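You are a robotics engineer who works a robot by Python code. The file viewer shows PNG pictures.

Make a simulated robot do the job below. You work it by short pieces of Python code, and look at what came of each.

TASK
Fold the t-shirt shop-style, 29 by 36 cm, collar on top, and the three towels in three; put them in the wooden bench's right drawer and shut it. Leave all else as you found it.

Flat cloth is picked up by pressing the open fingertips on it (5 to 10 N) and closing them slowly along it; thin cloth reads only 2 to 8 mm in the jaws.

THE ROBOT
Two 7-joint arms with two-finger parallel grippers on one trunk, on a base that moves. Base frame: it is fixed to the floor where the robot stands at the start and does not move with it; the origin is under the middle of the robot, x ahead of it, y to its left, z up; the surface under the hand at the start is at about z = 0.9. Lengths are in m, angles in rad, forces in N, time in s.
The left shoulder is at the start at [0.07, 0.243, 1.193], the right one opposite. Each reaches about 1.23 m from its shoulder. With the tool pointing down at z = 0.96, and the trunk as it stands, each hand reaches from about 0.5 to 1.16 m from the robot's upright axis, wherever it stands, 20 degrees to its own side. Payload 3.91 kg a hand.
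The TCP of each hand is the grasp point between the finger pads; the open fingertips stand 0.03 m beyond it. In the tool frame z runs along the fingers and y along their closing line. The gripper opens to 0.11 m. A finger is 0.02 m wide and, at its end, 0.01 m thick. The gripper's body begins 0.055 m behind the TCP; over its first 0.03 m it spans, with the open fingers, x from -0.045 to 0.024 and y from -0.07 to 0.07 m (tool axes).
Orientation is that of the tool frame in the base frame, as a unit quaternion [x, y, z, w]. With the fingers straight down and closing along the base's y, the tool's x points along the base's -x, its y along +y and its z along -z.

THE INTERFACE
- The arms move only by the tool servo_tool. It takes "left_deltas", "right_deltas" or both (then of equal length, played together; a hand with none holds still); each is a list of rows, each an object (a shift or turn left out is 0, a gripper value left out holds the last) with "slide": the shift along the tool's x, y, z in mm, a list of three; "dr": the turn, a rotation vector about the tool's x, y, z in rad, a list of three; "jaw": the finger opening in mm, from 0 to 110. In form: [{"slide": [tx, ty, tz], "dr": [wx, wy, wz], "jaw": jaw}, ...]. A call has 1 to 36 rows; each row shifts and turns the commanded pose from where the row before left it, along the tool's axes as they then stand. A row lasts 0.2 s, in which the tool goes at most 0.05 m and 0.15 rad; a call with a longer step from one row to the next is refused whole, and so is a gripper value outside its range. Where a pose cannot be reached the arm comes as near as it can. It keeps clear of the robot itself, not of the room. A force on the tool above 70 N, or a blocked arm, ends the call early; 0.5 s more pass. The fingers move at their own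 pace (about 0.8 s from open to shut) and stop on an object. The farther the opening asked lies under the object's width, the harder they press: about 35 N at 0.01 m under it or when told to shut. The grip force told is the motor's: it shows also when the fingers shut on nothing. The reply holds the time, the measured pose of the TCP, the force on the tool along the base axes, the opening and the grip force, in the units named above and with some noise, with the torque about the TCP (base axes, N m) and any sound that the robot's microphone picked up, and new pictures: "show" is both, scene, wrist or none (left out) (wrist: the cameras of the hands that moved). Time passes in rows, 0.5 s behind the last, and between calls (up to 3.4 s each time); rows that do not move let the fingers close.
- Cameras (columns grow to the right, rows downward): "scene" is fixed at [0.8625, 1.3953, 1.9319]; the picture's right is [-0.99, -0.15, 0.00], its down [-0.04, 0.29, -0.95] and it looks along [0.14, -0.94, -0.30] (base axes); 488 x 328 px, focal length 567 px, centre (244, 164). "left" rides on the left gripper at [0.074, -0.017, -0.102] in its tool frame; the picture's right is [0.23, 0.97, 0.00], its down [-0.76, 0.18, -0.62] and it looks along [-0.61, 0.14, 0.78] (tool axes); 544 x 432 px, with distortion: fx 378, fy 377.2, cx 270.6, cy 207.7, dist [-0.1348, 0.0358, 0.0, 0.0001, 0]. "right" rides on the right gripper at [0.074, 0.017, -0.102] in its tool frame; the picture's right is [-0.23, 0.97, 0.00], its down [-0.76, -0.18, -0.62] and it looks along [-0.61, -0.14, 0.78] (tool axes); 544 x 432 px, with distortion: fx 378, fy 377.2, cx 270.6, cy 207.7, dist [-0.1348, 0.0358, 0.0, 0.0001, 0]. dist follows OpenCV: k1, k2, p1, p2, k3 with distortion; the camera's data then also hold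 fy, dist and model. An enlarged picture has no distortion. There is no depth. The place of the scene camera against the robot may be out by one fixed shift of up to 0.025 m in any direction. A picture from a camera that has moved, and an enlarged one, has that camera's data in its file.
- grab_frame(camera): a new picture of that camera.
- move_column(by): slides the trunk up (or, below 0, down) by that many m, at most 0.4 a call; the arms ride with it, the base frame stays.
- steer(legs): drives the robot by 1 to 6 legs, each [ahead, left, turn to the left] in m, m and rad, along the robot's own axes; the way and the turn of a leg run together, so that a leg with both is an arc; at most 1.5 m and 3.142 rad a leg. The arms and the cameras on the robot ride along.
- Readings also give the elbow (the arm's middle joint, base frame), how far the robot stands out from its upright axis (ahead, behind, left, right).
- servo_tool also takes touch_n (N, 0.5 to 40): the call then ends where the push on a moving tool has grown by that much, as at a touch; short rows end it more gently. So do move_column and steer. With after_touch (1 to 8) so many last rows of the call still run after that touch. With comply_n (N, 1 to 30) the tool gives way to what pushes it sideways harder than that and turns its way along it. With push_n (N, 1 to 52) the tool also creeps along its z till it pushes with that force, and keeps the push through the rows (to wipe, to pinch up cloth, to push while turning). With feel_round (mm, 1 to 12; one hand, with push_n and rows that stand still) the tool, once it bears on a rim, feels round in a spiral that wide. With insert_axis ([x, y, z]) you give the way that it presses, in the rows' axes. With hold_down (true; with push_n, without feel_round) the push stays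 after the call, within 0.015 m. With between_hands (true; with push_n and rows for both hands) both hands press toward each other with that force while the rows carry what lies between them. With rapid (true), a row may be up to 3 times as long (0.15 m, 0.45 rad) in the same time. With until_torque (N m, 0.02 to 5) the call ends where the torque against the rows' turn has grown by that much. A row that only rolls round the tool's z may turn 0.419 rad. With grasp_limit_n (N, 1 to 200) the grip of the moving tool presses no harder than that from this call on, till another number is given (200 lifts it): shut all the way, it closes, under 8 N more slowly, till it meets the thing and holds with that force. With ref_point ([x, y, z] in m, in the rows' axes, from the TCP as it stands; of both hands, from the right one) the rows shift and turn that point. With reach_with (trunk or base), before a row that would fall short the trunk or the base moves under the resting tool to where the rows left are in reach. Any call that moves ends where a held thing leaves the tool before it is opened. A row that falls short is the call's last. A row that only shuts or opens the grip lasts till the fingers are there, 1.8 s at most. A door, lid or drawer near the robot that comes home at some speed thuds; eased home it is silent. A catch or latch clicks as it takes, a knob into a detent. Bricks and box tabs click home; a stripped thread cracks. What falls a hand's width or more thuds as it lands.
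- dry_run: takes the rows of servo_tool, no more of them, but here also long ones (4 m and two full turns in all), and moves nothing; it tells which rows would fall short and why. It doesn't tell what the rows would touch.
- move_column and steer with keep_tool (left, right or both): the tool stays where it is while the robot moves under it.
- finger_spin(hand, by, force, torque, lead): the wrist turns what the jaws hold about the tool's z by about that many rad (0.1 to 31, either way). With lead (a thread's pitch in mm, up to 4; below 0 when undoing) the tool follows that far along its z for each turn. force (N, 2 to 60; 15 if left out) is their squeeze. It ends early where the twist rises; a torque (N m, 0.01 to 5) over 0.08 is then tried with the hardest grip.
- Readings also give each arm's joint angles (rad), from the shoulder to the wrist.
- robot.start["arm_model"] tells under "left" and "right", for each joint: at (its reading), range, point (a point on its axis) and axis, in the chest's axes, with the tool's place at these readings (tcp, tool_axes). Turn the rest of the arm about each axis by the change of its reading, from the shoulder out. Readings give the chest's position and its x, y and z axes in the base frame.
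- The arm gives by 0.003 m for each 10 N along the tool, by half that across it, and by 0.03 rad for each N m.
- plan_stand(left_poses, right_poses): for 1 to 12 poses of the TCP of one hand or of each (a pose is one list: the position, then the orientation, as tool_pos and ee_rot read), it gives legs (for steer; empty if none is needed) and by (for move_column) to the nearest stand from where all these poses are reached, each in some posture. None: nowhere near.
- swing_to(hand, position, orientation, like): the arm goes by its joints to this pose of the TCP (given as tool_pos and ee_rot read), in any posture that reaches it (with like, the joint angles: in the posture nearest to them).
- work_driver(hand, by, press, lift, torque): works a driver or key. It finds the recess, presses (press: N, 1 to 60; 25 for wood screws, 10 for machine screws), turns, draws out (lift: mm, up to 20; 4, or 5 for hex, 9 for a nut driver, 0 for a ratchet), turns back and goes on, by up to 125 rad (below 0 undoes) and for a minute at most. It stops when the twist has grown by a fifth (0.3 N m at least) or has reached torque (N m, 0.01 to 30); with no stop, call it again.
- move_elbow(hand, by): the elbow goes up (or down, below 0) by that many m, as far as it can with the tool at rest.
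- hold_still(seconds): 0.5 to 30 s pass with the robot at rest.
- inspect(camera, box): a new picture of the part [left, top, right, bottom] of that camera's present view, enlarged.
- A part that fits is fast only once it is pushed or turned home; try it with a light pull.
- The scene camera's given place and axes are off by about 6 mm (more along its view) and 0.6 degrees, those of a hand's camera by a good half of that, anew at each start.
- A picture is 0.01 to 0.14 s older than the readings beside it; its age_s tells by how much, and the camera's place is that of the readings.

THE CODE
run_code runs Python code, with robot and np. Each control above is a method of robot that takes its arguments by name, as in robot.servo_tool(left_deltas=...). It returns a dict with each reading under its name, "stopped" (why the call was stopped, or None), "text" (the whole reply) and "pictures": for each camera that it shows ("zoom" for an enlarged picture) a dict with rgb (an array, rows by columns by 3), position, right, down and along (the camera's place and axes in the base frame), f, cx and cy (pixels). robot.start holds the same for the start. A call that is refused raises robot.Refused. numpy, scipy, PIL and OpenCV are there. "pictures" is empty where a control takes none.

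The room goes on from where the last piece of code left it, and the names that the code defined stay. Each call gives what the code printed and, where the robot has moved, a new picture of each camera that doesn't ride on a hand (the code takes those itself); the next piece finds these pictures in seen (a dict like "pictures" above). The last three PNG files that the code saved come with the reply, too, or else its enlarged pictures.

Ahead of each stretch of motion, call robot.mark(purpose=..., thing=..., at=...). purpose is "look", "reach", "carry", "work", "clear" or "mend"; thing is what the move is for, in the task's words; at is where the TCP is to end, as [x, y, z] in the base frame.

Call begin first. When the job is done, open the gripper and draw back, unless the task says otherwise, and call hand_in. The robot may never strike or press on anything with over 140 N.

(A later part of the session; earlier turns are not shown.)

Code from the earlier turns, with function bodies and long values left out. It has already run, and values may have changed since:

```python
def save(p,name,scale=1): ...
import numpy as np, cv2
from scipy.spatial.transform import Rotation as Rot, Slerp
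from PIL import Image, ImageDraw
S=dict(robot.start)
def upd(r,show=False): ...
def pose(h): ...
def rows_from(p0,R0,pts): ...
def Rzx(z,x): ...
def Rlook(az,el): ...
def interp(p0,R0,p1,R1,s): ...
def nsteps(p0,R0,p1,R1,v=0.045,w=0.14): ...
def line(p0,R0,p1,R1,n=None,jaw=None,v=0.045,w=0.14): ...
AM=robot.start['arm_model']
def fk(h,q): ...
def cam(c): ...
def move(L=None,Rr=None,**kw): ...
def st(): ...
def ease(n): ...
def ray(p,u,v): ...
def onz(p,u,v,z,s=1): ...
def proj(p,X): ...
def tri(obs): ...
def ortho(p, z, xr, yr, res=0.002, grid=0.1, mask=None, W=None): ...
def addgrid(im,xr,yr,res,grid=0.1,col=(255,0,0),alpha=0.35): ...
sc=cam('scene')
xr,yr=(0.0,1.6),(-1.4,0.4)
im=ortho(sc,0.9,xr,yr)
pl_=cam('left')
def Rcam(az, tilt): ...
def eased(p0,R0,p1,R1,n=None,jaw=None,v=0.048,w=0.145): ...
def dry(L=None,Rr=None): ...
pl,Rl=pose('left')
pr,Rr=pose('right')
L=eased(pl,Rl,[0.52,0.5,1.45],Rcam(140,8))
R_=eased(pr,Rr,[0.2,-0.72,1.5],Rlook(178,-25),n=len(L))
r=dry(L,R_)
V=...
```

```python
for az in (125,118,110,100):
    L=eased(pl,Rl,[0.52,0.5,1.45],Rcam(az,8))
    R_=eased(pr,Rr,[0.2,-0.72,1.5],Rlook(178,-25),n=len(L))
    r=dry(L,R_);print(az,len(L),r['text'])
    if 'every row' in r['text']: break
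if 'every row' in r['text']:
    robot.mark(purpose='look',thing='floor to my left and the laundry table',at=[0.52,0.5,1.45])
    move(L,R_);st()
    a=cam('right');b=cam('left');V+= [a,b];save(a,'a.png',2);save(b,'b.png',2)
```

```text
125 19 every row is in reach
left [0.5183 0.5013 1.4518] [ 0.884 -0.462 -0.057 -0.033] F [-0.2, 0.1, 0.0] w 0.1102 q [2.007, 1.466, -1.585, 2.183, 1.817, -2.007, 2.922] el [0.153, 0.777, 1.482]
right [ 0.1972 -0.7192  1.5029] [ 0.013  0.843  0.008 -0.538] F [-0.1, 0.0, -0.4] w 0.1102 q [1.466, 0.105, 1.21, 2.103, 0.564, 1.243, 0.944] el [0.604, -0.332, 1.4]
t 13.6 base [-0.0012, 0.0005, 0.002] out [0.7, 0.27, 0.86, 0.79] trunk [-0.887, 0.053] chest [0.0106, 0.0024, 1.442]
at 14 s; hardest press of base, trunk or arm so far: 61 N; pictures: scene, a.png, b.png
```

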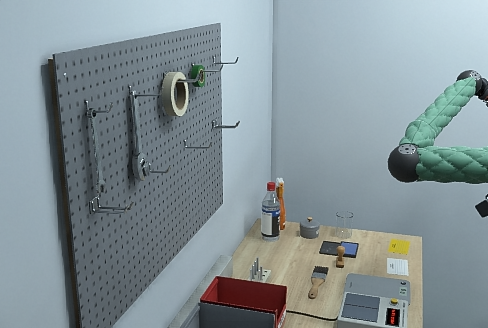

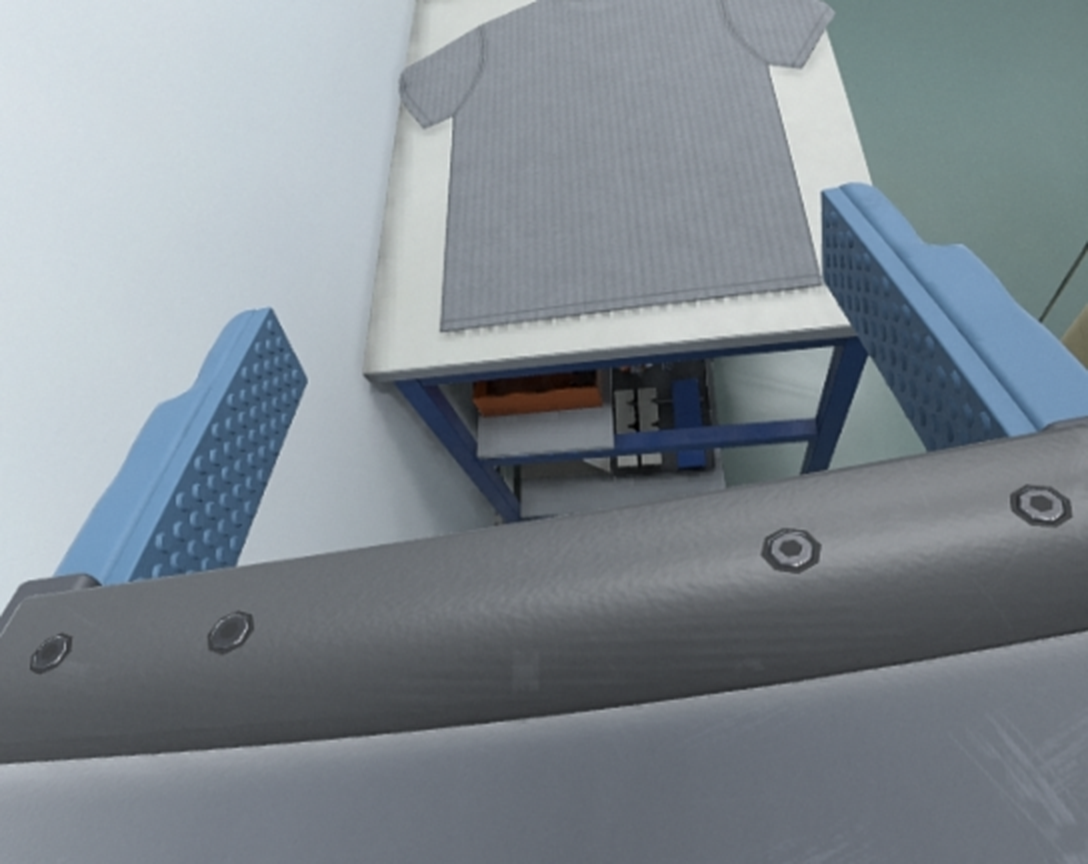

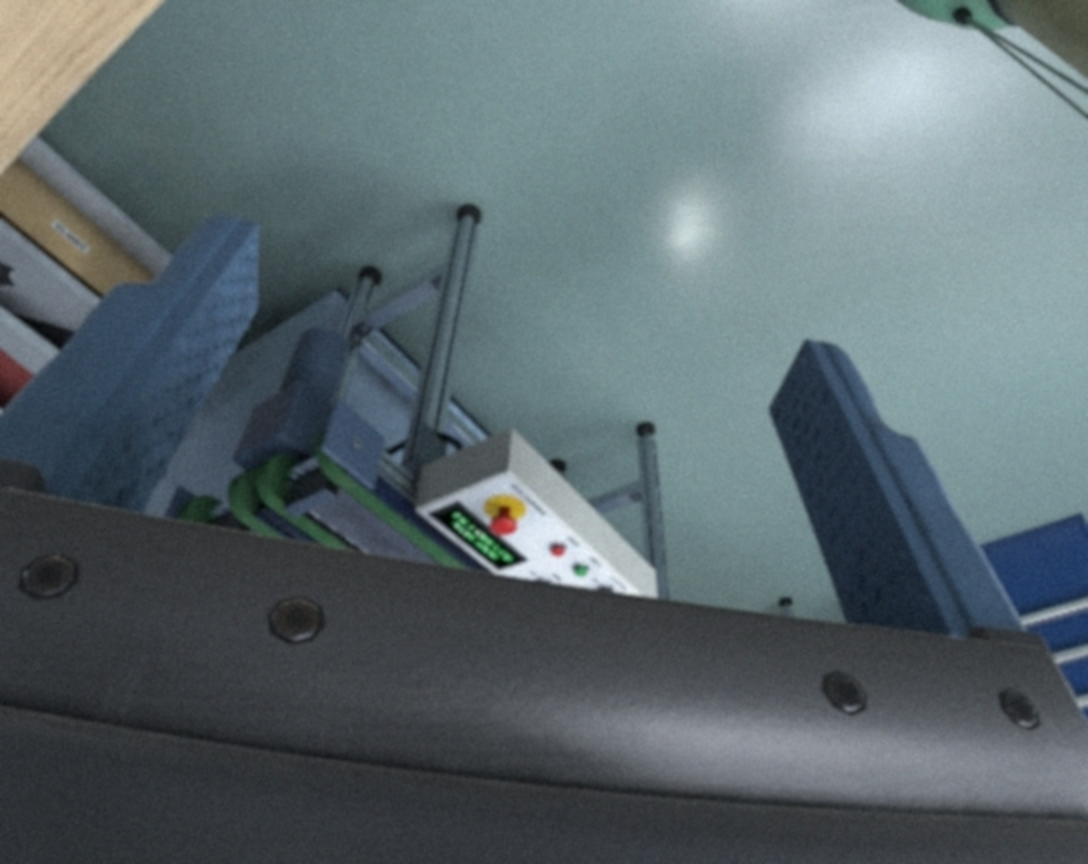

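```python
a,b=V[-2],V[-1]
for n_,uv in [('conv foot1',(468,213)),('conv foot2',(645,429)),('foot3',(785,601)),('cab',(1080,515)),('cab2',(985,547))]:
    print(n_,onz(b,*uv,0,2))
print('ctrl box',onz(b,513,432,0.8,2),onz(b,655,572,0.8,2))
print('bench edge',onz(b,163,0,0.9,2),onz(b,0,175,0.9,2))
for n_,ua,ub in [('armpit L',(454,117),(541,438)),('armpit R',(770,65),(836,400)),('cuffL',(425,128),(517,445)),('cuffR',(801,68),(868,401))]:
    print(n_,tri([(a,*ua,2),(V[0],*ub,2)]))
for n_,uv in [('table back corner',(364,374)),('hemL',(441,331)),('hemR',(821,285)),('front edge',(828,30)),('front edge',(871,180)),('end',(850,324))]:
    print(n_,onz(a,*uv,0.805,2))
xr,yr=(-1.6,0.4),(-1.4,0.2)
im=ortho(a,0.805,xr,yr);Image.fromarray(addgrid(im,xr,yr,0.002)).save('a.png')
```

```text
conv foot1 [0.0566 1.2246 0.    ]
conv foot2 [-0.7947  1.3513  0.    ]
foot3 [-1.9507  1.5183  0.    ]
cab [-2.1455  0.4364  0.    ]
cab2 [-2.1083  0.7712  0.    ]
ctrl box [0.0357 1.0293 0.8   ] [-0.3954  1.0896  0.8   ]
bench edge [0.6788 0.8106 0.9   ] [0.718  1.0872 0.9   ]
armpit L (array([-0.7235, -0.8969,  0.8051]), [0.0039, 0.0039])
armpit R (array([-0.658 , -0.4038,  0.8123]), [0.0011, 0.0011])
cuffL (array([-0.7223, -0.9447,  0.8003]), [0.0009, 0.0009])
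cuffR (array([-0.6402, -0.3596,  0.8096]), [0.001, 0.001])
table back corner [-0.2787 -1.0508  0.805 ]
hemL [-0.318  -0.9396  0.805 ]
hemR [-0.2595 -0.4518  0.805 ]
front edge [-0.7162 -0.2933  0.805 ]
front edge [-0.4059 -0.3373  0.805 ]
end [-0.1966 -0.4355  0.805 ]
at 14 s; hardest press of base, trunk or arm so far: 61 N; pictures: a.png
```

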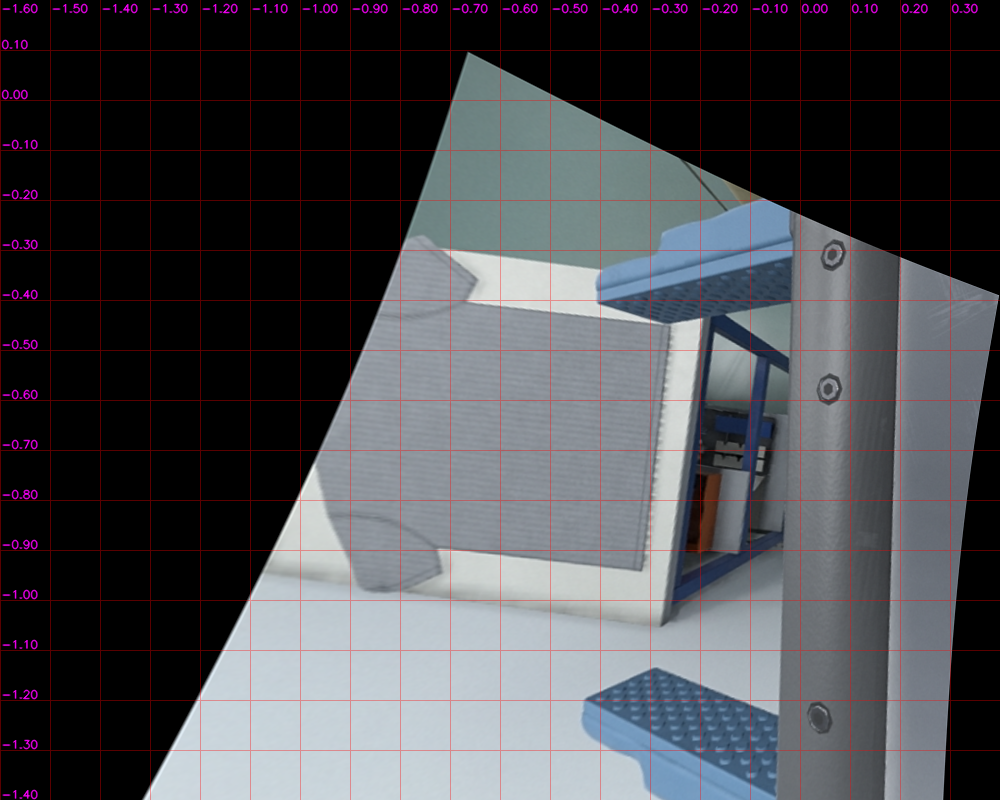

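```python
from scipy.optimize import least_squares
RNG=np.array(AM['left']['range'])
def Rz(a): return Rot.from_euler('z',a).as_matrix()
def ik(h,p,R,q0,wq=0.02):
    q0=np.clip(np.array(q0,float),RNG[:,0]+0.02,RNG[:,1]-0.02)
    def f(q):
        pp,RR,_=fk(h,q)
        return np.concatenate([(pp-p)*10,Rot.from_matrix(RR.T@R).as_rotvec()*3,(q-q0)*wq])
    r=least_squares(f,q0,bounds=(RNG[:,0]+0.01,RNG[:,1]-0.01))
    return r.x,np.linalg.norm(r.fun[:6])
q0=np.array(S['right_joint angles'])
for tgt in ([0.55,-0.25,-0.1],[0.5,-0.3,-0.05],[0.55,-0.3,-0.15],[0.45,-0.3,-0.1]):
  for like in ([1.7,0.9,-1.4,1.9,1.7,-1.75,1.0],[1.7,0.9,-1.4,1.9,-1.5,1.75,-2.1]):
    q,e=ik('right',np.array(tgt),Rcam(0,0),like)
    print(tgt,q,round(e,4),'elbow',fk('right',q)[2][3])
q1,e=ik('right',np.array([0.55,-0.3,-0.1]),Rcam(0,0),[1.7,0.9,-1.4,1.9,1.7,-1.75,1.0])
for u in np.linspace(0,1,11):
    p,R,pts=fk('right',q0+(q1-q0)*u);print(round(u,1),'tcp',p,'elbow',pts[3],'wrist',pts[5])
```

```text
[0.55, -0.25, -0.1] [ 1.6234  1.0829 -1.4417  2.2841  1.7164 -1.6891  1.2119] 0.0001 elbow [ 0.3417 -0.7006  0.0258]
[0.55, -0.25, -0.1] [ 1.6179  1.0824 -1.4355  2.2841 -1.4263  1.6918 -1.9291] 0.0001 elbow [ 0.342  -0.7005  0.0245]
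[0.5, -0.3, -0.05] [ 1.6975  1.2192 -1.3878  2.356   1.8295 -1.7538  1.1653] 0.0001 elbow [ 0.274  -0.7353  0.0399]
[0.5, -0.3, -0.05] [ 1.693   1.2188 -1.3829  2.356  -1.3126  1.7554 -1.9756] 0.0001 elbow [ 0.2744 -0.7352  0.0391]
[0.55, -0.3, -0.15] [ 1.5607  1.1882 -1.4849  2.2904  1.6295 -1.6341  1.1041] 0.0001 elbow [ 0.2927 -0.7281  0.0063]
[0.55, -0.3, -0.15] [ 1.5566  1.1879 -1.4804  2.2904 -1.5128  1.6358 -2.0372] 0.0001 elbow [ 0.2929 -0.728   0.0055]
[0.45, -0.3, -0.1] [ 1.6462  1.2906 -1.4257  2.4849  1.7682 -1.6885  1.2079] 0.0001 elbow [ 0.2403 -0.7497  0.0242]
[0.45, -0.3, -0.1] [ 1.6433  1.2903 -1.4226  2.485  -1.3738  1.6893 -1.9332] 0.0001 elbow [ 0.2404 -0.7497  0.0238]
0.0 tcp [ 0.1706 -0.72    0.0654] elbow [ 0.5895 -0.3315 -0.0347] wrist [ 0.3414 -0.7258  0.1485]
0.1 tcp [ 0.1219 -0.7344  0.2208] elbow [ 0.5788 -0.3837 -0.0168] wrist [ 0.3001 -0.6875  0.2671]
0.2 tcp [ 0.096  -0.6843  0.386 ] elbow [ 0.5633 -0.4324 -0.0004] wrist [ 0.2733 -0.6205  0.3617]
0.3 tcp [ 0.11   -0.5712  0.528 ] elbow [ 0.5435 -0.4779  0.0136] wrist [ 0.2671 -0.5361  0.4269]
0.4 tcp [ 0.1743 -0.4179  0.6126] elbow [ 0.5198 -0.5206  0.0247] wrist [ 0.2837 -0.4468  0.4599]
0.5 tcp [ 0.2833 -0.2634  0.6164] elbow [ 0.4926 -0.5607  0.0326] wrist [ 0.3211 -0.365   0.4603]
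0.6 tcp [ 0.4141 -0.1483  0.5356] elbow [ 0.4617 -0.5986  0.0371] wrist [ 0.3737 -0.3009  0.4298]
0.7 tcp [ 0.5317 -0.1     0.3881] elbow [ 0.4269 -0.6343  0.0381] wrist [ 0.4328 -0.2615  0.3721]
0.8 tcp [ 0.6023 -0.123   0.2081] elbow [ 0.3878 -0.6679  0.0358] wrist [ 0.4885 -0.2499  0.2922]
0.9 tcp [ 0.6072 -0.1996  0.0347] elbow [ 0.3443 -0.6987  0.0305] wrist [ 0.5304 -0.2645  0.196 ]
1.0 tcp [ 0.55 -0.3  -0.1 ] elbow [ 0.296  -0.7261  0.0226] wrist [ 0.55 -0.3   0.09]
at 14 s; hardest press of base, trunk or arm so far: 61 N; pictures: none, as the robot has not moved
```

```python
def base(): return np.array(S['robot x, y, heading'],float)
def leg(frm,to):
    # one leg; straight displacement in the start axes if there is no turn, else an arc
    th=(to[2]-frm[2]+np.pi)%(2*np.pi)-np.pi
    d=Rz(-frm[2])[:2,:2]@(np.array(to[:2])-np.array(frm[:2]))
    if abs(th)>1e-4:
        A=np.array([[np.sin(th),-(1-np.cos(th))],[1-np.cos(th),np.sin(th)]])/th
        d=np.linalg.solve(A,d)
    return [float(d[0]),float(d[1]),float(th)]
def rb(p):
    b=base();return Rz(b[2])@np.array(p,float)+np.array([b[0],b[1],0])
robot.mark(purpose='reach',thing='t-shirt (drive to the table)',at=[-0.29,-0.55,1.5])
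r=upd(robot.steer(legs=[leg(base(),[-0.3,0.2,np.radians(-15)])]));st()
a=cam('right');V.append(a);save(a,'a.png',2)
```

```text
left [0.3324 0.5452 1.4505] [ 0.816 -0.574 -0.056 -0.04 ] F [-0.3, 0.1, 0.4] w 0.1102 q [2.005, 1.459, -1.587, 2.18, 1.819, -2.009, 2.925] el [0.05, 0.908, 1.483]
right [-0.2921 -0.5516  1.501 ] [ 0.124  0.833  0.078 -0.534] F [-0.5, 0.0, -0.2] w 0.1102 q [1.464, 0.105, 1.211, 2.1, 0.565, 1.248, 0.948] el [0.196, -0.279, 1.399]
t 16.0 base [-0.3014, 0.1979, -0.254] out [0.7, 0.27, 0.86, 0.8] trunk [-0.888, 0.052] chest [-0.2882, 0.1958, 1.4419]
at 16 s; hardest press of base, trunk or arm so far: 61 N; pictures: scene, a.png
```

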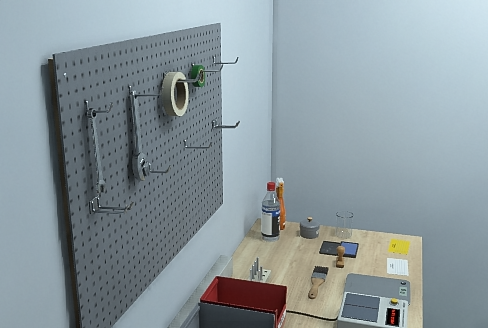

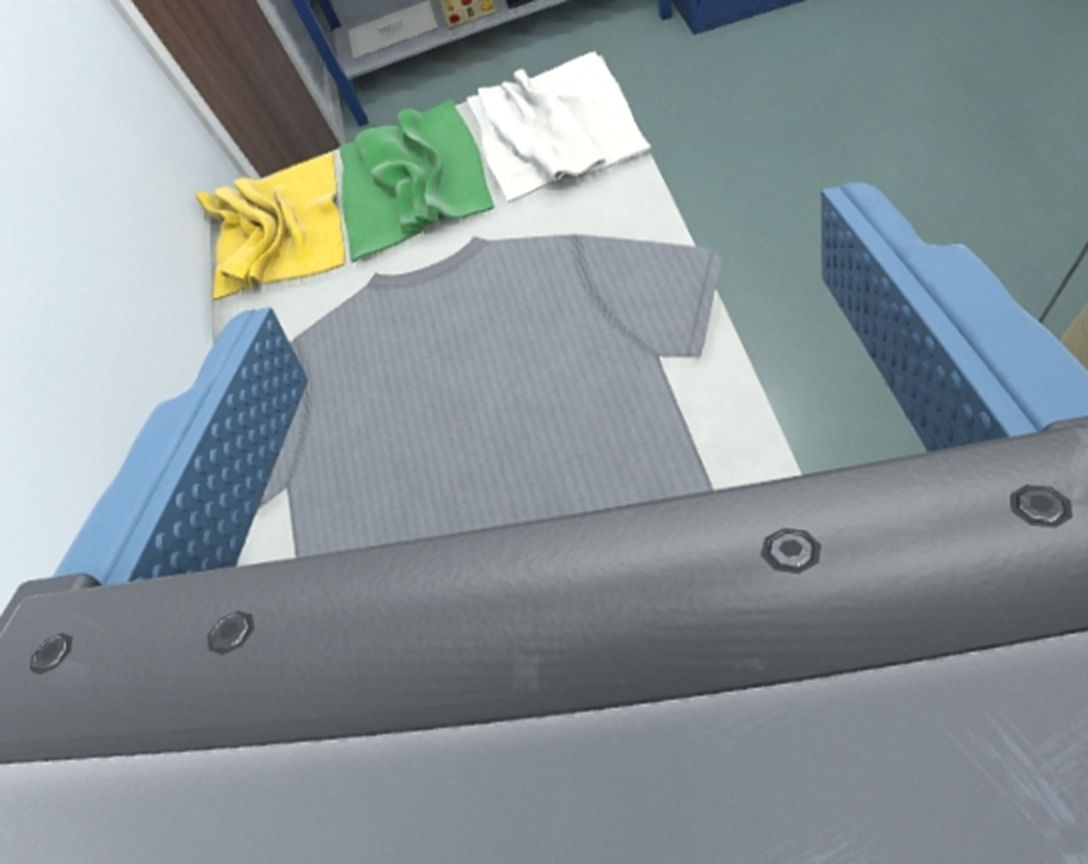

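```python
def zoom(c,box,name=None,s=2):
    p=robot.inspect(camera=c,box=[int(x) for x in box])['pictures']['zoom']
    if name: save(p,name,s)
    return p
Za=zoom('right',[90,30,260,160],'a.png');Zb=zoom('right',[200,10,340,120],'b.png');Zc=zoom('right',[165,95,265,175],'c.png')
```

```text
at 16 s; hardest press of base, trunk or arm so far: 61 N; pictures: a.png, b.png, c.png
```

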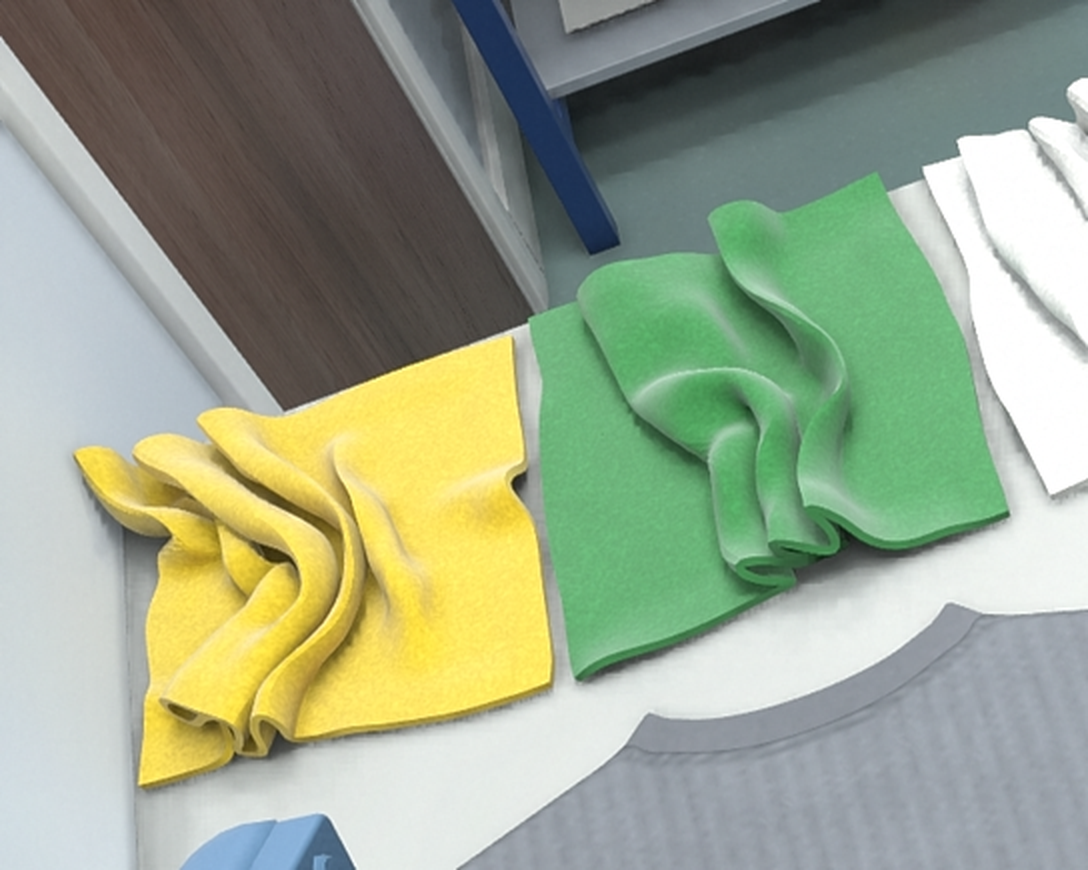

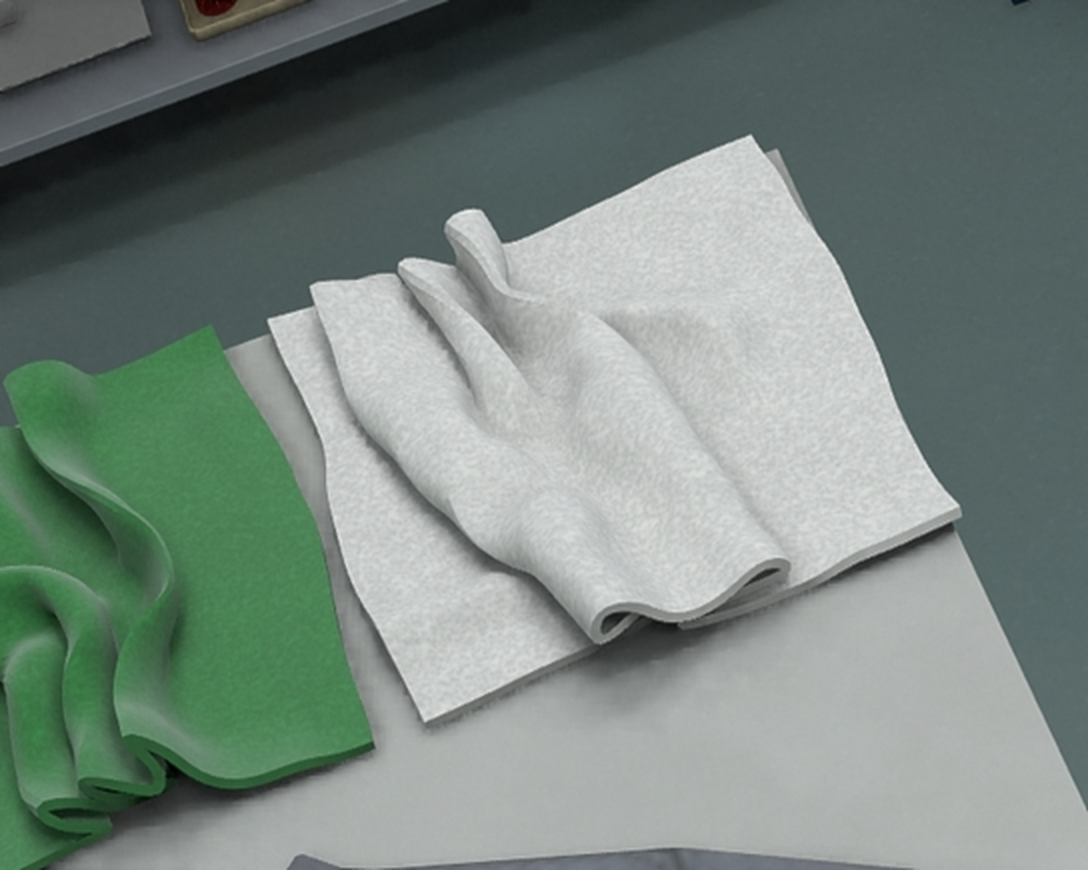

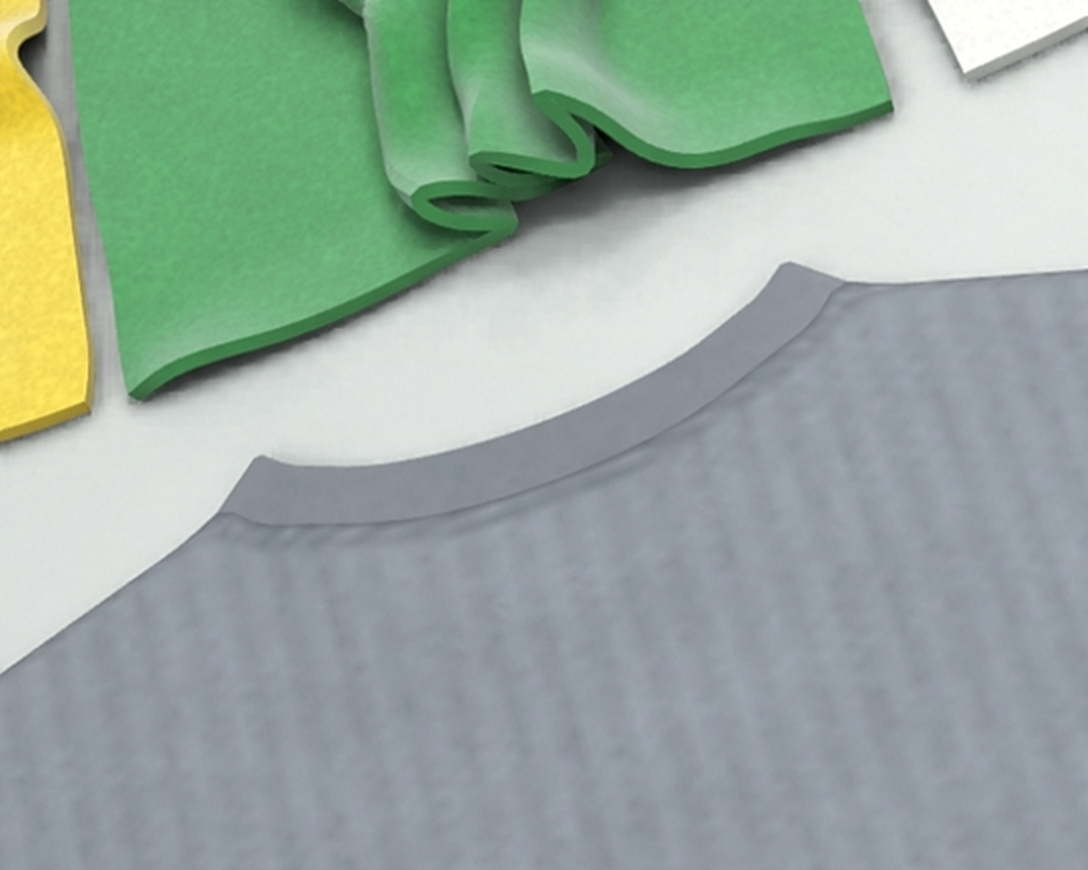

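```python
hd=np.degrees(base()[2])
def quat(R): return [float(x) for x in Rot.from_matrix(R).as_quat()]
tp=rb([0.55,-0.3,1.36])
robot.mark(purpose='reach',thing='t-shirt (hands to the front)',at=[float(x) for x in tp])
try:
    r=upd(robot.swing_to(hand='right',position=[float(x) for x in tp],orientation=quat(Rcam(hd,0)),like=[float(x) for x in q1]))
    print(r['text'][:600])
except robot.Refused as e: print('refused',e)
st()
a=cam('right');V.append(a);save(a,'a.png',2)
```

```text
refused it found no way there; nothing moved
left [0.3324 0.5452 1.4505] [ 0.816 -0.574 -0.056 -0.04 ] F [-0.3, 0.1, 0.4] w 0.1102 q [2.005, 1.459, -1.587, 2.18, 1.819, -2.009, 2.925] el [0.05, 0.908, 1.483]
right [-0.2921 -0.5516  1.501 ] [ 0.124  0.833  0.078 -0.534] F [-0.5, 0.0, -0.2] w 0.1102 q [1.464, 0.105, 1.211, 2.1, 0.565, 1.248, 0.948] el [0.196, -0.279, 1.399]
t 16.0 base [-0.3014, 0.1979, -0.254] out [0.7, 0.27, 0.86, 0.8] trunk [-0.888, 0.052] chest [-0.2882, 0.1958, 1.4419]
at 16 s; hardest press of base, trunk or arm so far: 61 N; pictures: scene, a.png
```

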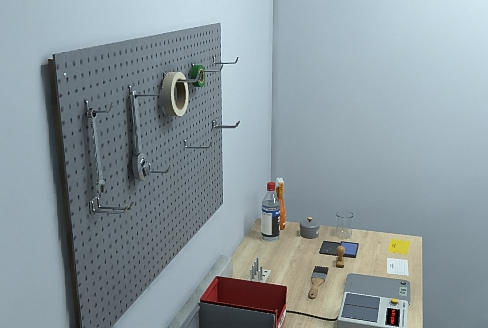

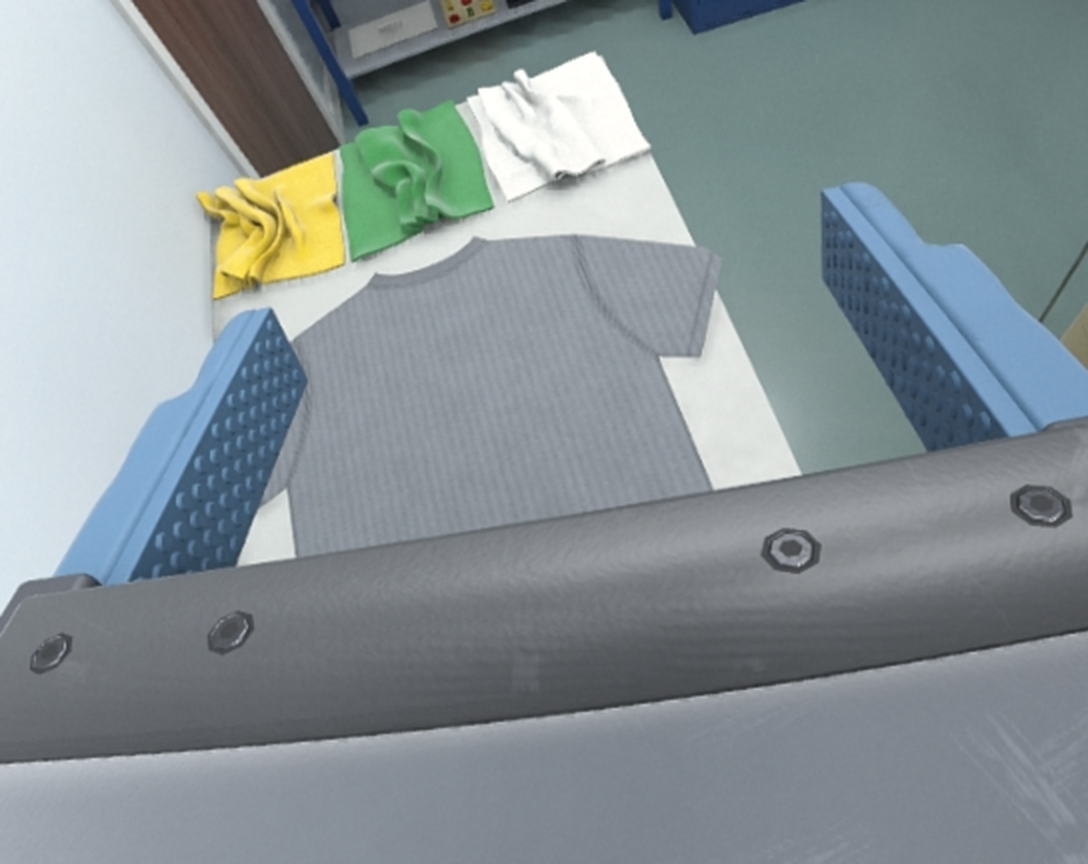

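```python
from scipy.optimize import minimize
def c2w(p):
    b=base();c=np.array(S['chest position']);return Rz(b[2])@Rot.from_euler('y',0.015).as_matrix()@np.array(p)+c+Rz(b[2])@np.array([0.008,0,0])
def fkw(h,q):
    p,R,pts=fk(h,q);b=base();M=Rz(b[2])@Rot.from_euler('y',0.02).as_matrix()
    return c2w(p),M@R,np.array([c2w(x) for x in pts])
def ikw(h,p,R,q0,wq=0.02):
    b=base();M=Rz(b[2])@Rot.from_euler('y',0.02).as_matrix();M2=Rz(b[2])@Rot.from_euler('y',0.015).as_matrix()
    return ik(h,M2.T@(np.array(p)-c2w([0,0,0])),M.T@R,q0,wq)
q0=np.array(S['right_joint angles'])
print(fkw('right',q0)[0],pose('right')[0])
q1,e=ikw('right',tp,Rcam(hd,0),q1);print(q1,e)
def dev(h,qa,qb,n=9):
    P=np.array([fk(h,qa+(qb-qa)*u)[0] for u in np.linspace(0,1,n)]);d=P[-1]-P[0];L=np.linalg.norm(d);d/=L
    t=np.clip((P-P[0])@d,0,L);return np.linalg.norm(P-P[0]-t[:,None]*d,axis=1).max(), min(P[0,2],P[-1,2])-P[:,2].min(), np.linalg.norm(np.diff(P,axis=0),axis=1).sum()
def cost(qm):
    a=dev('right',q0,qm);b=dev('right',qm,q1)
    el=fk('right',qm)[2][3]
    return 30*(max(0,a[0]-0.13)+max(0,b[0]-0.13)+max(0,a[1]-0.02)+max(0,b[1]-0.02))+a[2]+b[2]+0.15*(np.linalg.norm(qm-q0)+np.linalg.norm(qm-q1))+10*max(0,-0.33-el[2])+10*max(0,el[1]+0.2)
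res=minimize(cost,[0.8,0.4,0,2.0,0.8,-0.5,1.0],method='Powell',bounds=list(map(tuple,RNG*0.95)),options={'maxiter':8})
qm=res.x;print(qm,res.fun,dev('right',q0,qm),dev('right',qm,q1))
for qa,qb in((q0,qm),(qm,q1)):
  for u in np.linspace(0,1,6):
    p,R,pts=fkw('right',qa+(qb-qa)*u);print(round(u,1),'tcp',p,'z',R[:,2],'elbow',pts[3],'wrist',pts[5])
```

```text
[-0.294  -0.5472  1.5037] [-0.2921 -0.5516  1.501 ]
[ 1.6577  1.2016 -1.4129  2.3155  1.7504 -1.7186  1.1297] 9.434083576497056e-06
[ 1.1804  1.6525  0.0863  1.2916  2.4744 -1.9067  1.0744] 4.462812295285705 (np.float64(0.16646381762127893), np.float64(0.0), np.float64(0.934119162737607)) (np.float64(0.15113005192157786), np.float64(0.0), np.float64(0.8536593208917849))
0.0 tcp [-0.294  -0.5472  1.5037] z [-0.87    0.259  -0.4196] elbow [ 0.2062 -0.2751  1.3972] wrist [-0.1291 -0.5964  1.5843]
0.2 tcp [-0.3817 -0.6939  1.7142] z [-0.9626 -0.2464  0.1131] elbow [ 0.1158 -0.4117  1.3833] wrist [-0.1986 -0.6471  1.6936]
0.4 tcp [-0.3394 -0.7198  1.9539] z [-0.4914 -0.2486  0.8348] elbow [-0.0088 -0.5149  1.3837] wrist [-0.2453 -0.6727  1.7957]
0.6 tcp [-0.2089 -0.6796  2.0533] z [0.3368 0.0759 0.9386] elbow [-0.1544 -0.5772  1.4024] wrist [-0.2721 -0.6943  1.8746]
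0.8 tcp [-0.1406 -0.6533  1.9921] z [0.8529 0.3812 0.3568] elbow [-0.3063 -0.5946  1.4405] wrist [-0.3023 -0.7259  1.9236]
1.0 tcp [-0.2242 -0.6519  1.8906] z [ 0.7503  0.5824 -0.313 ] elbow [-0.4499 -0.5669  1.4963] wrist [-0.3671 -0.7625  1.9496]
0.0 tcp [-0.2242 -0.6519  1.8906] z [ 0.7503  0.5824 -0.313 ] elbow [-0.4499 -0.5669  1.4963] wrist [-0.3671 -0.7625  1.9496]
0.2 tcp [-0.062  -0.6106  1.8015] z [ 0.6327  0.5402 -0.5549] elbow [-0.4    -0.5819  1.475 ] wrist [-0.1828 -0.7132  1.9065]
0.4 tcp [ 0.0678 -0.5332  1.6951] z [ 0.4558  0.4668 -0.7579] elbow [-0.3468 -0.5913  1.4612] wrist [-0.0195 -0.6217  1.8388]
0.6 tcp [ 0.1508 -0.4317  1.5801] z [ 0.2649  0.3442 -0.9008] elbow [-0.2924 -0.5948  1.4555] wrist [ 0.0996 -0.4968  1.7511]
0.8 tcp [ 0.1796 -0.3244  1.4653] z [ 0.1042  0.1793 -0.9783] elbow [-0.239  -0.5927  1.4581] wrist [ 0.1589 -0.3583  1.6511]
1.0 tcp [ 0.1556 -0.2307  1.36  ] z [-0. -0. -1.] elbow [-0.1887 -0.5855  1.4688] wrist [ 0.1546 -0.2304  1.55  ]
at 16 s; hardest press of base, trunk or arm so far: 61 N; pictures: none, as the robot has not moved
```

```python
import itertools,time
best=[]
t0=time.time()
for a1,a2,a4,a5,a6 in itertools.product([0.6,0.8,1.0],[0.2,0.45,0.7],[1.5,1.9],[0.0,0.5,1.0],[-1.0,-0.4,0.2]):
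  for a3 in (0.3,-0.2):
    qm=np.array([a1,a2,a3,a4,a5,a6,1.0]);a=dev('right',q0,qm,5);b=dev('right',qm,q1,5)
    best.append((max(a[0],b[0])+2*max(a[1],b[1]),a,b,qm))
best.sort(key=lambda x:x[0])
for x in best[:8]: print(round(x[0],3),np.array(x[1]),np.array(x[2]),x[3],fk('right',x[3])[0],fk('right',x[3])[2][3])
qm=best[0][3]
for qa,qb in((q0,qm),(qm,q1)):
  for u in np.linspace(0,1,6):
    p,R,pts=fkw('right',qa+(qb-qa)*u);print(round(u,1),'tcp',p,'z',R[:,2],'elbow',pts[3],'wrist',pts[5])
```

```text
0.241 [0.2406 0.     0.9921] [0.2099 0.     0.7487] [ 1.   0.2 -0.2  1.9  0.5  0.2  1. ] [ 0.7041 -0.1873  0.395 ] [ 0.5262 -0.3409 -0.2491]
0.242 [0.2421 0.     0.9946] [0.2332 0.     0.7768] [ 1.   0.2 -0.2  1.9  1.   0.2  1. ] [ 0.7156 -0.202   0.3958] [ 0.5262 -0.3409 -0.2491]
0.243 [0.2435 0.     1.0009] [0.1803 0.     0.7184] [ 1.   0.2 -0.2  1.9  0.   0.2  1. ] [ 0.7007 -0.1693  0.3911] [ 0.5262 -0.3409 -0.2491]
0.254 [0.245  0.     0.8287] [0.2538 0.     0.7965] [ 0.8  0.7  0.3  1.9  1.  -0.4  1. ] [ 0.6804 -0.6073  0.3579] [ 0.3758 -0.5975 -0.2516]
0.256 [0.256  0.     0.9714] [0.225  0.     0.7362] [ 1.    0.45 -0.2   1.9   1.    0.2   1.  ] [ 0.7143 -0.2896  0.3968] [ 0.4912 -0.4692 -0.227 ]
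0.257 [0.2569 0.     0.9724] [0.2048 0.     0.7102] [ 1.    0.45 -0.2   1.9   0.5   0.2   1.  ] [ 0.7061 -0.273   0.3939] [ 0.4912 -0.4692 -0.227 ]
0.259 [0.2588 0.     0.8553] [0.2547 0.     0.7633] [ 0.6  0.7  0.3  1.9  0.5 -0.4  1. ] [ 0.7384 -0.6442  0.2268] [ 0.3189 -0.5976 -0.31  ]
0.259 [0.2591 0.     1.023 ] [0.227  0.     0.7168] [ 0.8  0.2 -0.2  1.9  1.   0.2  1. ] [ 0.7807 -0.2022  0.257 ] [ 0.4669 -0.3411 -0.3375]
0.0 tcp [-0.294  -0.5472  1.5037] z [-0.87    0.259  -0.4196] elbow [ 0.2062 -0.2751  1.3972] wrist [-0.1291 -0.5964  1.5843]
0.2 tcp [-0.254  -0.5582  1.6558] z [-0.9948  0.009  -0.1022] elbow [ 0.1992 -0.2787  1.3573] wrist [-0.0651 -0.5598  1.6762]
0.4 tcp [-0.1519 -0.5232  1.7954] z [-0.9392 -0.1432  0.3123] elbow [ 0.1898 -0.2792  1.3162] wrist [ 0.0268 -0.4961  1.7369]
0.6 tcp [ 0.0028 -0.4408  1.8876] z [-0.6917 -0.1649  0.7031] elbow [ 0.1774 -0.2772  1.2737] wrist [ 0.1349 -0.4096  1.7546]
0.8 tcp [ 0.1853 -0.3171  1.903 ] z [-0.3008 -0.0573  0.952 ] elbow [ 0.161  -0.2731  1.2298] wrist [ 0.2433 -0.3064  1.7224]
1.0 tcp [ 0.3597 -0.1659  1.8263] z [0.1371 0.1459 0.9798] elbow [ 0.1395 -0.2674  1.1849] wrist [ 0.3345 -0.1938  1.64  ]
0.0 tcp [ 0.3597 -0.1659  1.8263] z [0.1371 0.1459 0.9798] elbow [ 0.1395 -0.2674  1.1849] wrist [ 0.3345 -0.1938  1.64  ]
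0.2 tcp [ 0.379  -0.0531  1.8169] z [0.4459 0.491  0.7485] elbow [ 0.1194 -0.3611  1.2575] wrist [ 0.295  -0.1466  1.6743]
0.4 tcp [0.3935 0.0044 1.7161] z [0.6891 0.6797 0.2517] elbow [ 0.0737 -0.4423  1.3301] wrist [ 0.2628 -0.1248  1.6678]
0.6 tcp [ 0.3743 -0.026   1.5704] z [ 0.735   0.5784 -0.3541] elbow [ 0.0042 -0.5081  1.3944] wrist [ 0.2343 -0.1358  1.6372]
0.8 tcp [ 0.2942 -0.123   1.4387] z [ 0.4875  0.2765 -0.8283] elbow [-0.0854 -0.5565  1.4427] wrist [ 0.2008 -0.1754  1.5957]
1.0 tcp [ 0.1556 -0.2307  1.36  ] z [-0. -0. -1.] elbow [-0.1887 -0.5855  1.4688] wrist [ 0.1546 -0.2304  1.55  ]
at 16 s; hardest press of base, trunk or arm so far: 61 N; pictures: none, as the robot has not moved
```

```python
def pathres(qs,h='right'):
    out=[]
    for qa,qb in zip(qs[:-1],qs[1:]):
        P=np.array([fk(h,qa+(qb-qa)*u)[0] for u in np.linspace(0,1,5)])
        Lr=P[0]+(P[-1]-P[0])*np.linspace(0,1,5)[:,None]
        out+= list(6*np.maximum(0,np.linalg.norm(P-Lr,axis=1)[1:4]-0.12))
        out+= list(10*np.maximum(0,min(P[0,2],P[-1,2])-0.02-P[1:4,2]))
        out+= list(3*np.maximum(0,P[1:,2]-0.15))
        out+= list(np.linalg.norm(np.diff(P,axis=0),axis=1))
        out+= list(0.12*(qb-qa))
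    for q in qs[1:-1]:
        el=fk(h,q)[2][3];out+=[5*max(0,-0.36-el[2]),5*max(0,el[1]+0.25)]
    return np.array(out)
sols=[]
for init in ([0.8,0.4,0,1.6,0.5,-0.8,1.0],[1.2,0.5,0,0.8,0.8,-0.3,1.0],[0.9,0.7,0.3,1.5,0.,-1.2,1.0]):
    r=least_squares(lambda x:pathres([q0,x,q1]),init,bounds=(RNG[:,0]+0.05,RNG[:,1]-0.05),max_nfev=40)
    sols.append((r.cost,r.x));print(r.cost,r.x,np.array(dev('right',q0,r.x)),np.array(dev('right',r.x,q1)))
qm=min(sols,key=lambda x:x[0])[1]
for qa,qb in((q0,qm),(qm,q1)):
  for u in np.linspace(0,1,6):
    p,R,pts=fkw('right',qa+(qb-qa)*u);print(round(u,1),'tcp',p,'z',R[:,2],'elbow',pts[3],'wrist',pts[5])
```

```text
0.5413154231674676 [-0.7549  0.8942  1.7511  2.4633  1.1614 -1.9571  1.0409] [0.1776 0.     0.5217] [0.083 0.    0.625]
0.5413155328967264 [-0.7548  0.8944  1.751   2.4633  1.1607 -1.9571  1.0409] [0.1776 0.     0.5217] [0.083  0.     0.6251]
0.5413154158839413 [-0.755   0.8942  1.7512  2.4633  1.1615 -1.9571  1.0409] [0.1776 0.     0.5217] [0.083 0.    0.625]
0.0 tcp [-0.294  -0.5472  1.5037] z [-0.87    0.259  -0.4196] elbow [ 0.2062 -0.2751  1.3972] wrist [-0.1291 -0.5964  1.5843]
0.2 tcp [-0.4056 -0.6062  1.5128] z [-0.9569 -0.0305  0.2889] elbow [ 0.0965 -0.3338  1.1812] wrist [-0.2235 -0.6005  1.4588]
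0.4 tcp [-0.4222 -0.6384  1.5876] z [-0.4588 -0.3629  0.8111] elbow [-0.0948 -0.3662  1.0441] wrist [-0.3342 -0.5696  1.4338]
0.6 tcp [-0.3433 -0.6436  1.6248] z [ 0.2929 -0.6326  0.717 ] elbow [-0.3133 -0.3843  1.0148] wrist [-0.3983 -0.5236  1.4881]
0.8 tcp [-0.2558 -0.6145  1.5738] z [ 0.6828 -0.7304  0.021 ] elbow [-0.4995 -0.4018  1.0872] wrist [-0.3855 -0.4757  1.569 ]
1.0 tcp [-0.2432 -0.5519  1.4904] z [ 0.3289 -0.6403 -0.6943] elbow [-0.6091 -0.4288  1.2233] wrist [-0.3063 -0.4301  1.6219]
0.0 tcp [-0.2432 -0.5519  1.4904] z [ 0.3289 -0.6403 -0.6943] elbow [-0.6091 -0.4288  1.2233] wrist [-0.3063 -0.4301  1.6219]
0.2 tcp [-0.0605 -0.5003  1.4222] z [ 0.5668 -0.2695 -0.7786] elbow [-0.462  -0.484   1.1654] wrist [-0.1689 -0.4489  1.5696]
0.4 tcp [ 0.0826 -0.3872  1.4163] z [ 0.5795  0.0346 -0.8143] elbow [-0.3195 -0.5294  1.1867] wrist [-0.0283 -0.3936  1.5705]
0.6 tcp [ 0.154  -0.2758  1.416 ] z [ 0.4303  0.1531 -0.8897] elbow [-0.2176 -0.5608  1.2662] wrist [ 0.0714 -0.3047  1.5847]
0.8 tcp [ 0.1711 -0.2192  1.3941] z [ 0.2209  0.099  -0.9703] elbow [-0.1744 -0.5785  1.3711] wrist [ 0.1282 -0.2377  1.5783]
1.0 tcp [ 0.1556 -0.2307  1.36  ] z [-0. -0. -1.] elbow [-0.1887 -0.5855  1.4688] wrist [ 0.1546 -0.2304  1.55  ]
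at 16 s; hardest press of base, trunk or arm so far: 61 N; pictures: none, as the robot has not moved
```

```python
def pathres2(qs,h='right'):
    out=[]
    for qa,qb in zip(qs[:-1],qs[1:]):
        P=np.array([fk(h,qa+(qb-qa)*u)[0] for u in np.linspace(0,1,5)])
        d=P[-1]-P[0];L=np.linalg.norm(d);d/=L;t=np.clip((P-P[0])@d,0,L);dv=np.linalg.norm(P-P[0]-t[:,None]*d,axis=1)
        out+= list(20*np.maximum(0,dv[1:4]-0.16))
        out+= list(20*np.maximum(0,min(P[0,2],P[-1,2])-0.02-P[1:4,2]))
        out+= list(1.5*np.maximum(0,P[1:,2]-0.25))
        out+= list(np.linalg.norm(np.diff(P,axis=0),axis=1))
        out+= list(np.array([.4,.4,.2,.3,.12,.12,.1])*(qb-qa))
    for q in qs[1:-1]:
        el=fk(h,q)[2][3];out+=[5*max(0,-0.36-el[2]),5*max(0,el[1]+0.25)]
    return np.array(out)
sols=[]
for init in ([0.8,0.4,0,1.6,0.5,-0.8,1.0],[1.0,0.2,-0.2,1.9,0.5,0.2,1.0],[0.9,0.7,0.3,1.5,0.,-1.2,1.0]):
    r=least_squares(lambda x:pathres2([q0,x,q1]),init,bounds=(RNG[:,0]+0.05,RNG[:,1]-0.05),max_nfev=40)
    sols.append((r.cost,r.x));print(r.cost,r.x,np.array(dev('right',q0,r.x)),np.array(dev('right',r.x,q1)))
qm2=min(sols,key=lambda x:x[0])[1]
for qa,qb in((q0,qm2),(qm2,q1)):
  for u in np.linspace(0,1,6):
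    p,R,pts=fkw('right',qa+(qb-qa)*u);print(round(u,1),'tcp',p,'z',R[:,2],'elbow',pts[3],'wrist',pts[5])
```

```text
0.7820378394085938 [ 0.6959  1.3804  0.7416  1.3533  1.729  -1.9539  1.0415] [0.1845 0.     0.7429] [0.1711 0.     0.8487]
0.6353580136015012 [ 0.8388  0.0369  0.07    2.0743 -0.9403  1.2708  1.0395] [0.1678 0.     0.8167] [0.1711 0.     0.8897]
0.7797809247281905 [ 0.6845  1.387   0.7777  1.4752  1.4761 -1.9571  1.0419] [0.1876 0.     0.7225] [0.1722 0.     0.8564]
0.0 tcp [-0.294  -0.5472  1.5037] z [-0.87    0.259  -0.4196] elbow [ 0.2062 -0.2751  1.3972] wrist [-0.1291 -0.5964  1.5843]
0.2 tcp [-0.2432 -0.4912  1.625 ] z [-0.9333  0.3511 -0.0766] elbow [ 0.2025 -0.2628  1.3381] wrist [-0.0659 -0.5579  1.6405]
0.4 tcp [-0.1466 -0.4126  1.7141] z [-0.8527  0.4703  0.2278] elbow [ 0.1926 -0.2471  1.2789] wrist [ 0.0157 -0.502   1.6717]
0.6 tcp [-0.022  -0.3139  1.7542] z [-0.6657  0.6086  0.4319] elbow [ 0.1758 -0.2283  1.2201] wrist [ 0.1049 -0.4296  1.6729]
0.8 tcp [ 0.1075 -0.1996  1.7379] z [-0.4306  0.7502  0.5019] elbow [ 0.1517 -0.2066  1.1627] wrist [ 0.1898 -0.3423  1.6431]
1.0 tcp [ 0.2189 -0.076   1.668 ] z [-0.2072  0.8746  0.4385] elbow [ 0.1198 -0.1822  1.1079] wrist [ 0.2587 -0.2423  1.585 ]
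0.0 tcp [ 0.2189 -0.076   1.668 ] z [-0.2072  0.8746  0.4385] elbow [ 0.1198 -0.1822  1.1079] wrist [ 0.2587 -0.2423  1.585 ]
0.2 tcp [ 0.168  -0.0404  1.7881] z [-0.3364  0.6545  0.6772] elbow [ 0.1245 -0.3006  1.1903] wrist [ 0.2326 -0.165   1.6599]
0.4 tcp [0.2319 0.0065 1.8171] z [0.1028 0.631  0.769 ] elbow [ 0.0937 -0.4042  1.2813] wrist [ 0.2131 -0.1136  1.671 ]
0.6 tcp [0.337  0.0129 1.6972] z [0.7108 0.6446 0.2817] elbow [ 0.0273 -0.4886  1.3668] wrist [ 0.2022 -0.1096  1.6432]
0.8 tcp [ 0.3293 -0.0905  1.4898] z [ 0.7427  0.3359 -0.5794] elbow [-0.07   -0.5499  1.4331] wrist [ 0.1877 -0.1542  1.5993]
1.0 tcp [ 0.1556 -0.2307  1.36  ] z [-0. -0. -1.] elbow [-0.1887 -0.5855  1.4688] wrist [ 0.1546 -0.2304  1.55  ]
at 16 s; hardest press of base, trunk or arm so far: 61 N; pictures: none, as the robot has not moved
```

```python
pm,Rm,_=fkw('right',qm2)
robot.mark(purpose='reach',thing='t-shirt (hands to the front)',at=[float(x) for x in tp])
try:
    upd(robot.swing_to(hand='right',position=[float(x) for x in pm],orientation=quat(Rm),like=[float(x) for x in qm2]));st()
    upd(robot.swing_to(hand='right',position=[float(x) for x in tp],orientation=quat(Rcam(hd,0)),like=[float(x) for x in q1]))
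except robot.Refused as e: print('refused',e)
st()
a=cam('right');V.append(a);save(a,'a.png',2)
```

```text
refused it found no way there; nothing moved
left [0.3324 0.5452 1.4505] [ 0.816 -0.574 -0.056 -0.04 ] F [-0.3, 0.1, 0.4] w 0.1102 q [2.005, 1.459, -1.587, 2.18, 1.819, -2.009, 2.925] el [0.05, 0.908, 1.483]
right [-0.2921 -0.5516  1.501 ] [ 0.124  0.833  0.078 -0.534] F [-0.5, 0.0, -0.2] w 0.1102 q [1.464, 0.105, 1.211, 2.1, 0.565, 1.248, 0.948] el [0.196, -0.279, 1.399]
t 16.0 base [-0.3014, 0.1979, -0.254] out [0.7, 0.27, 0.86, 0.8] trunk [-0.888, 0.052] chest [-0.2882, 0.1958, 1.4419]
at 16 s; hardest press of base, trunk or arm so far: 61 N; pictures: scene, a.png
```

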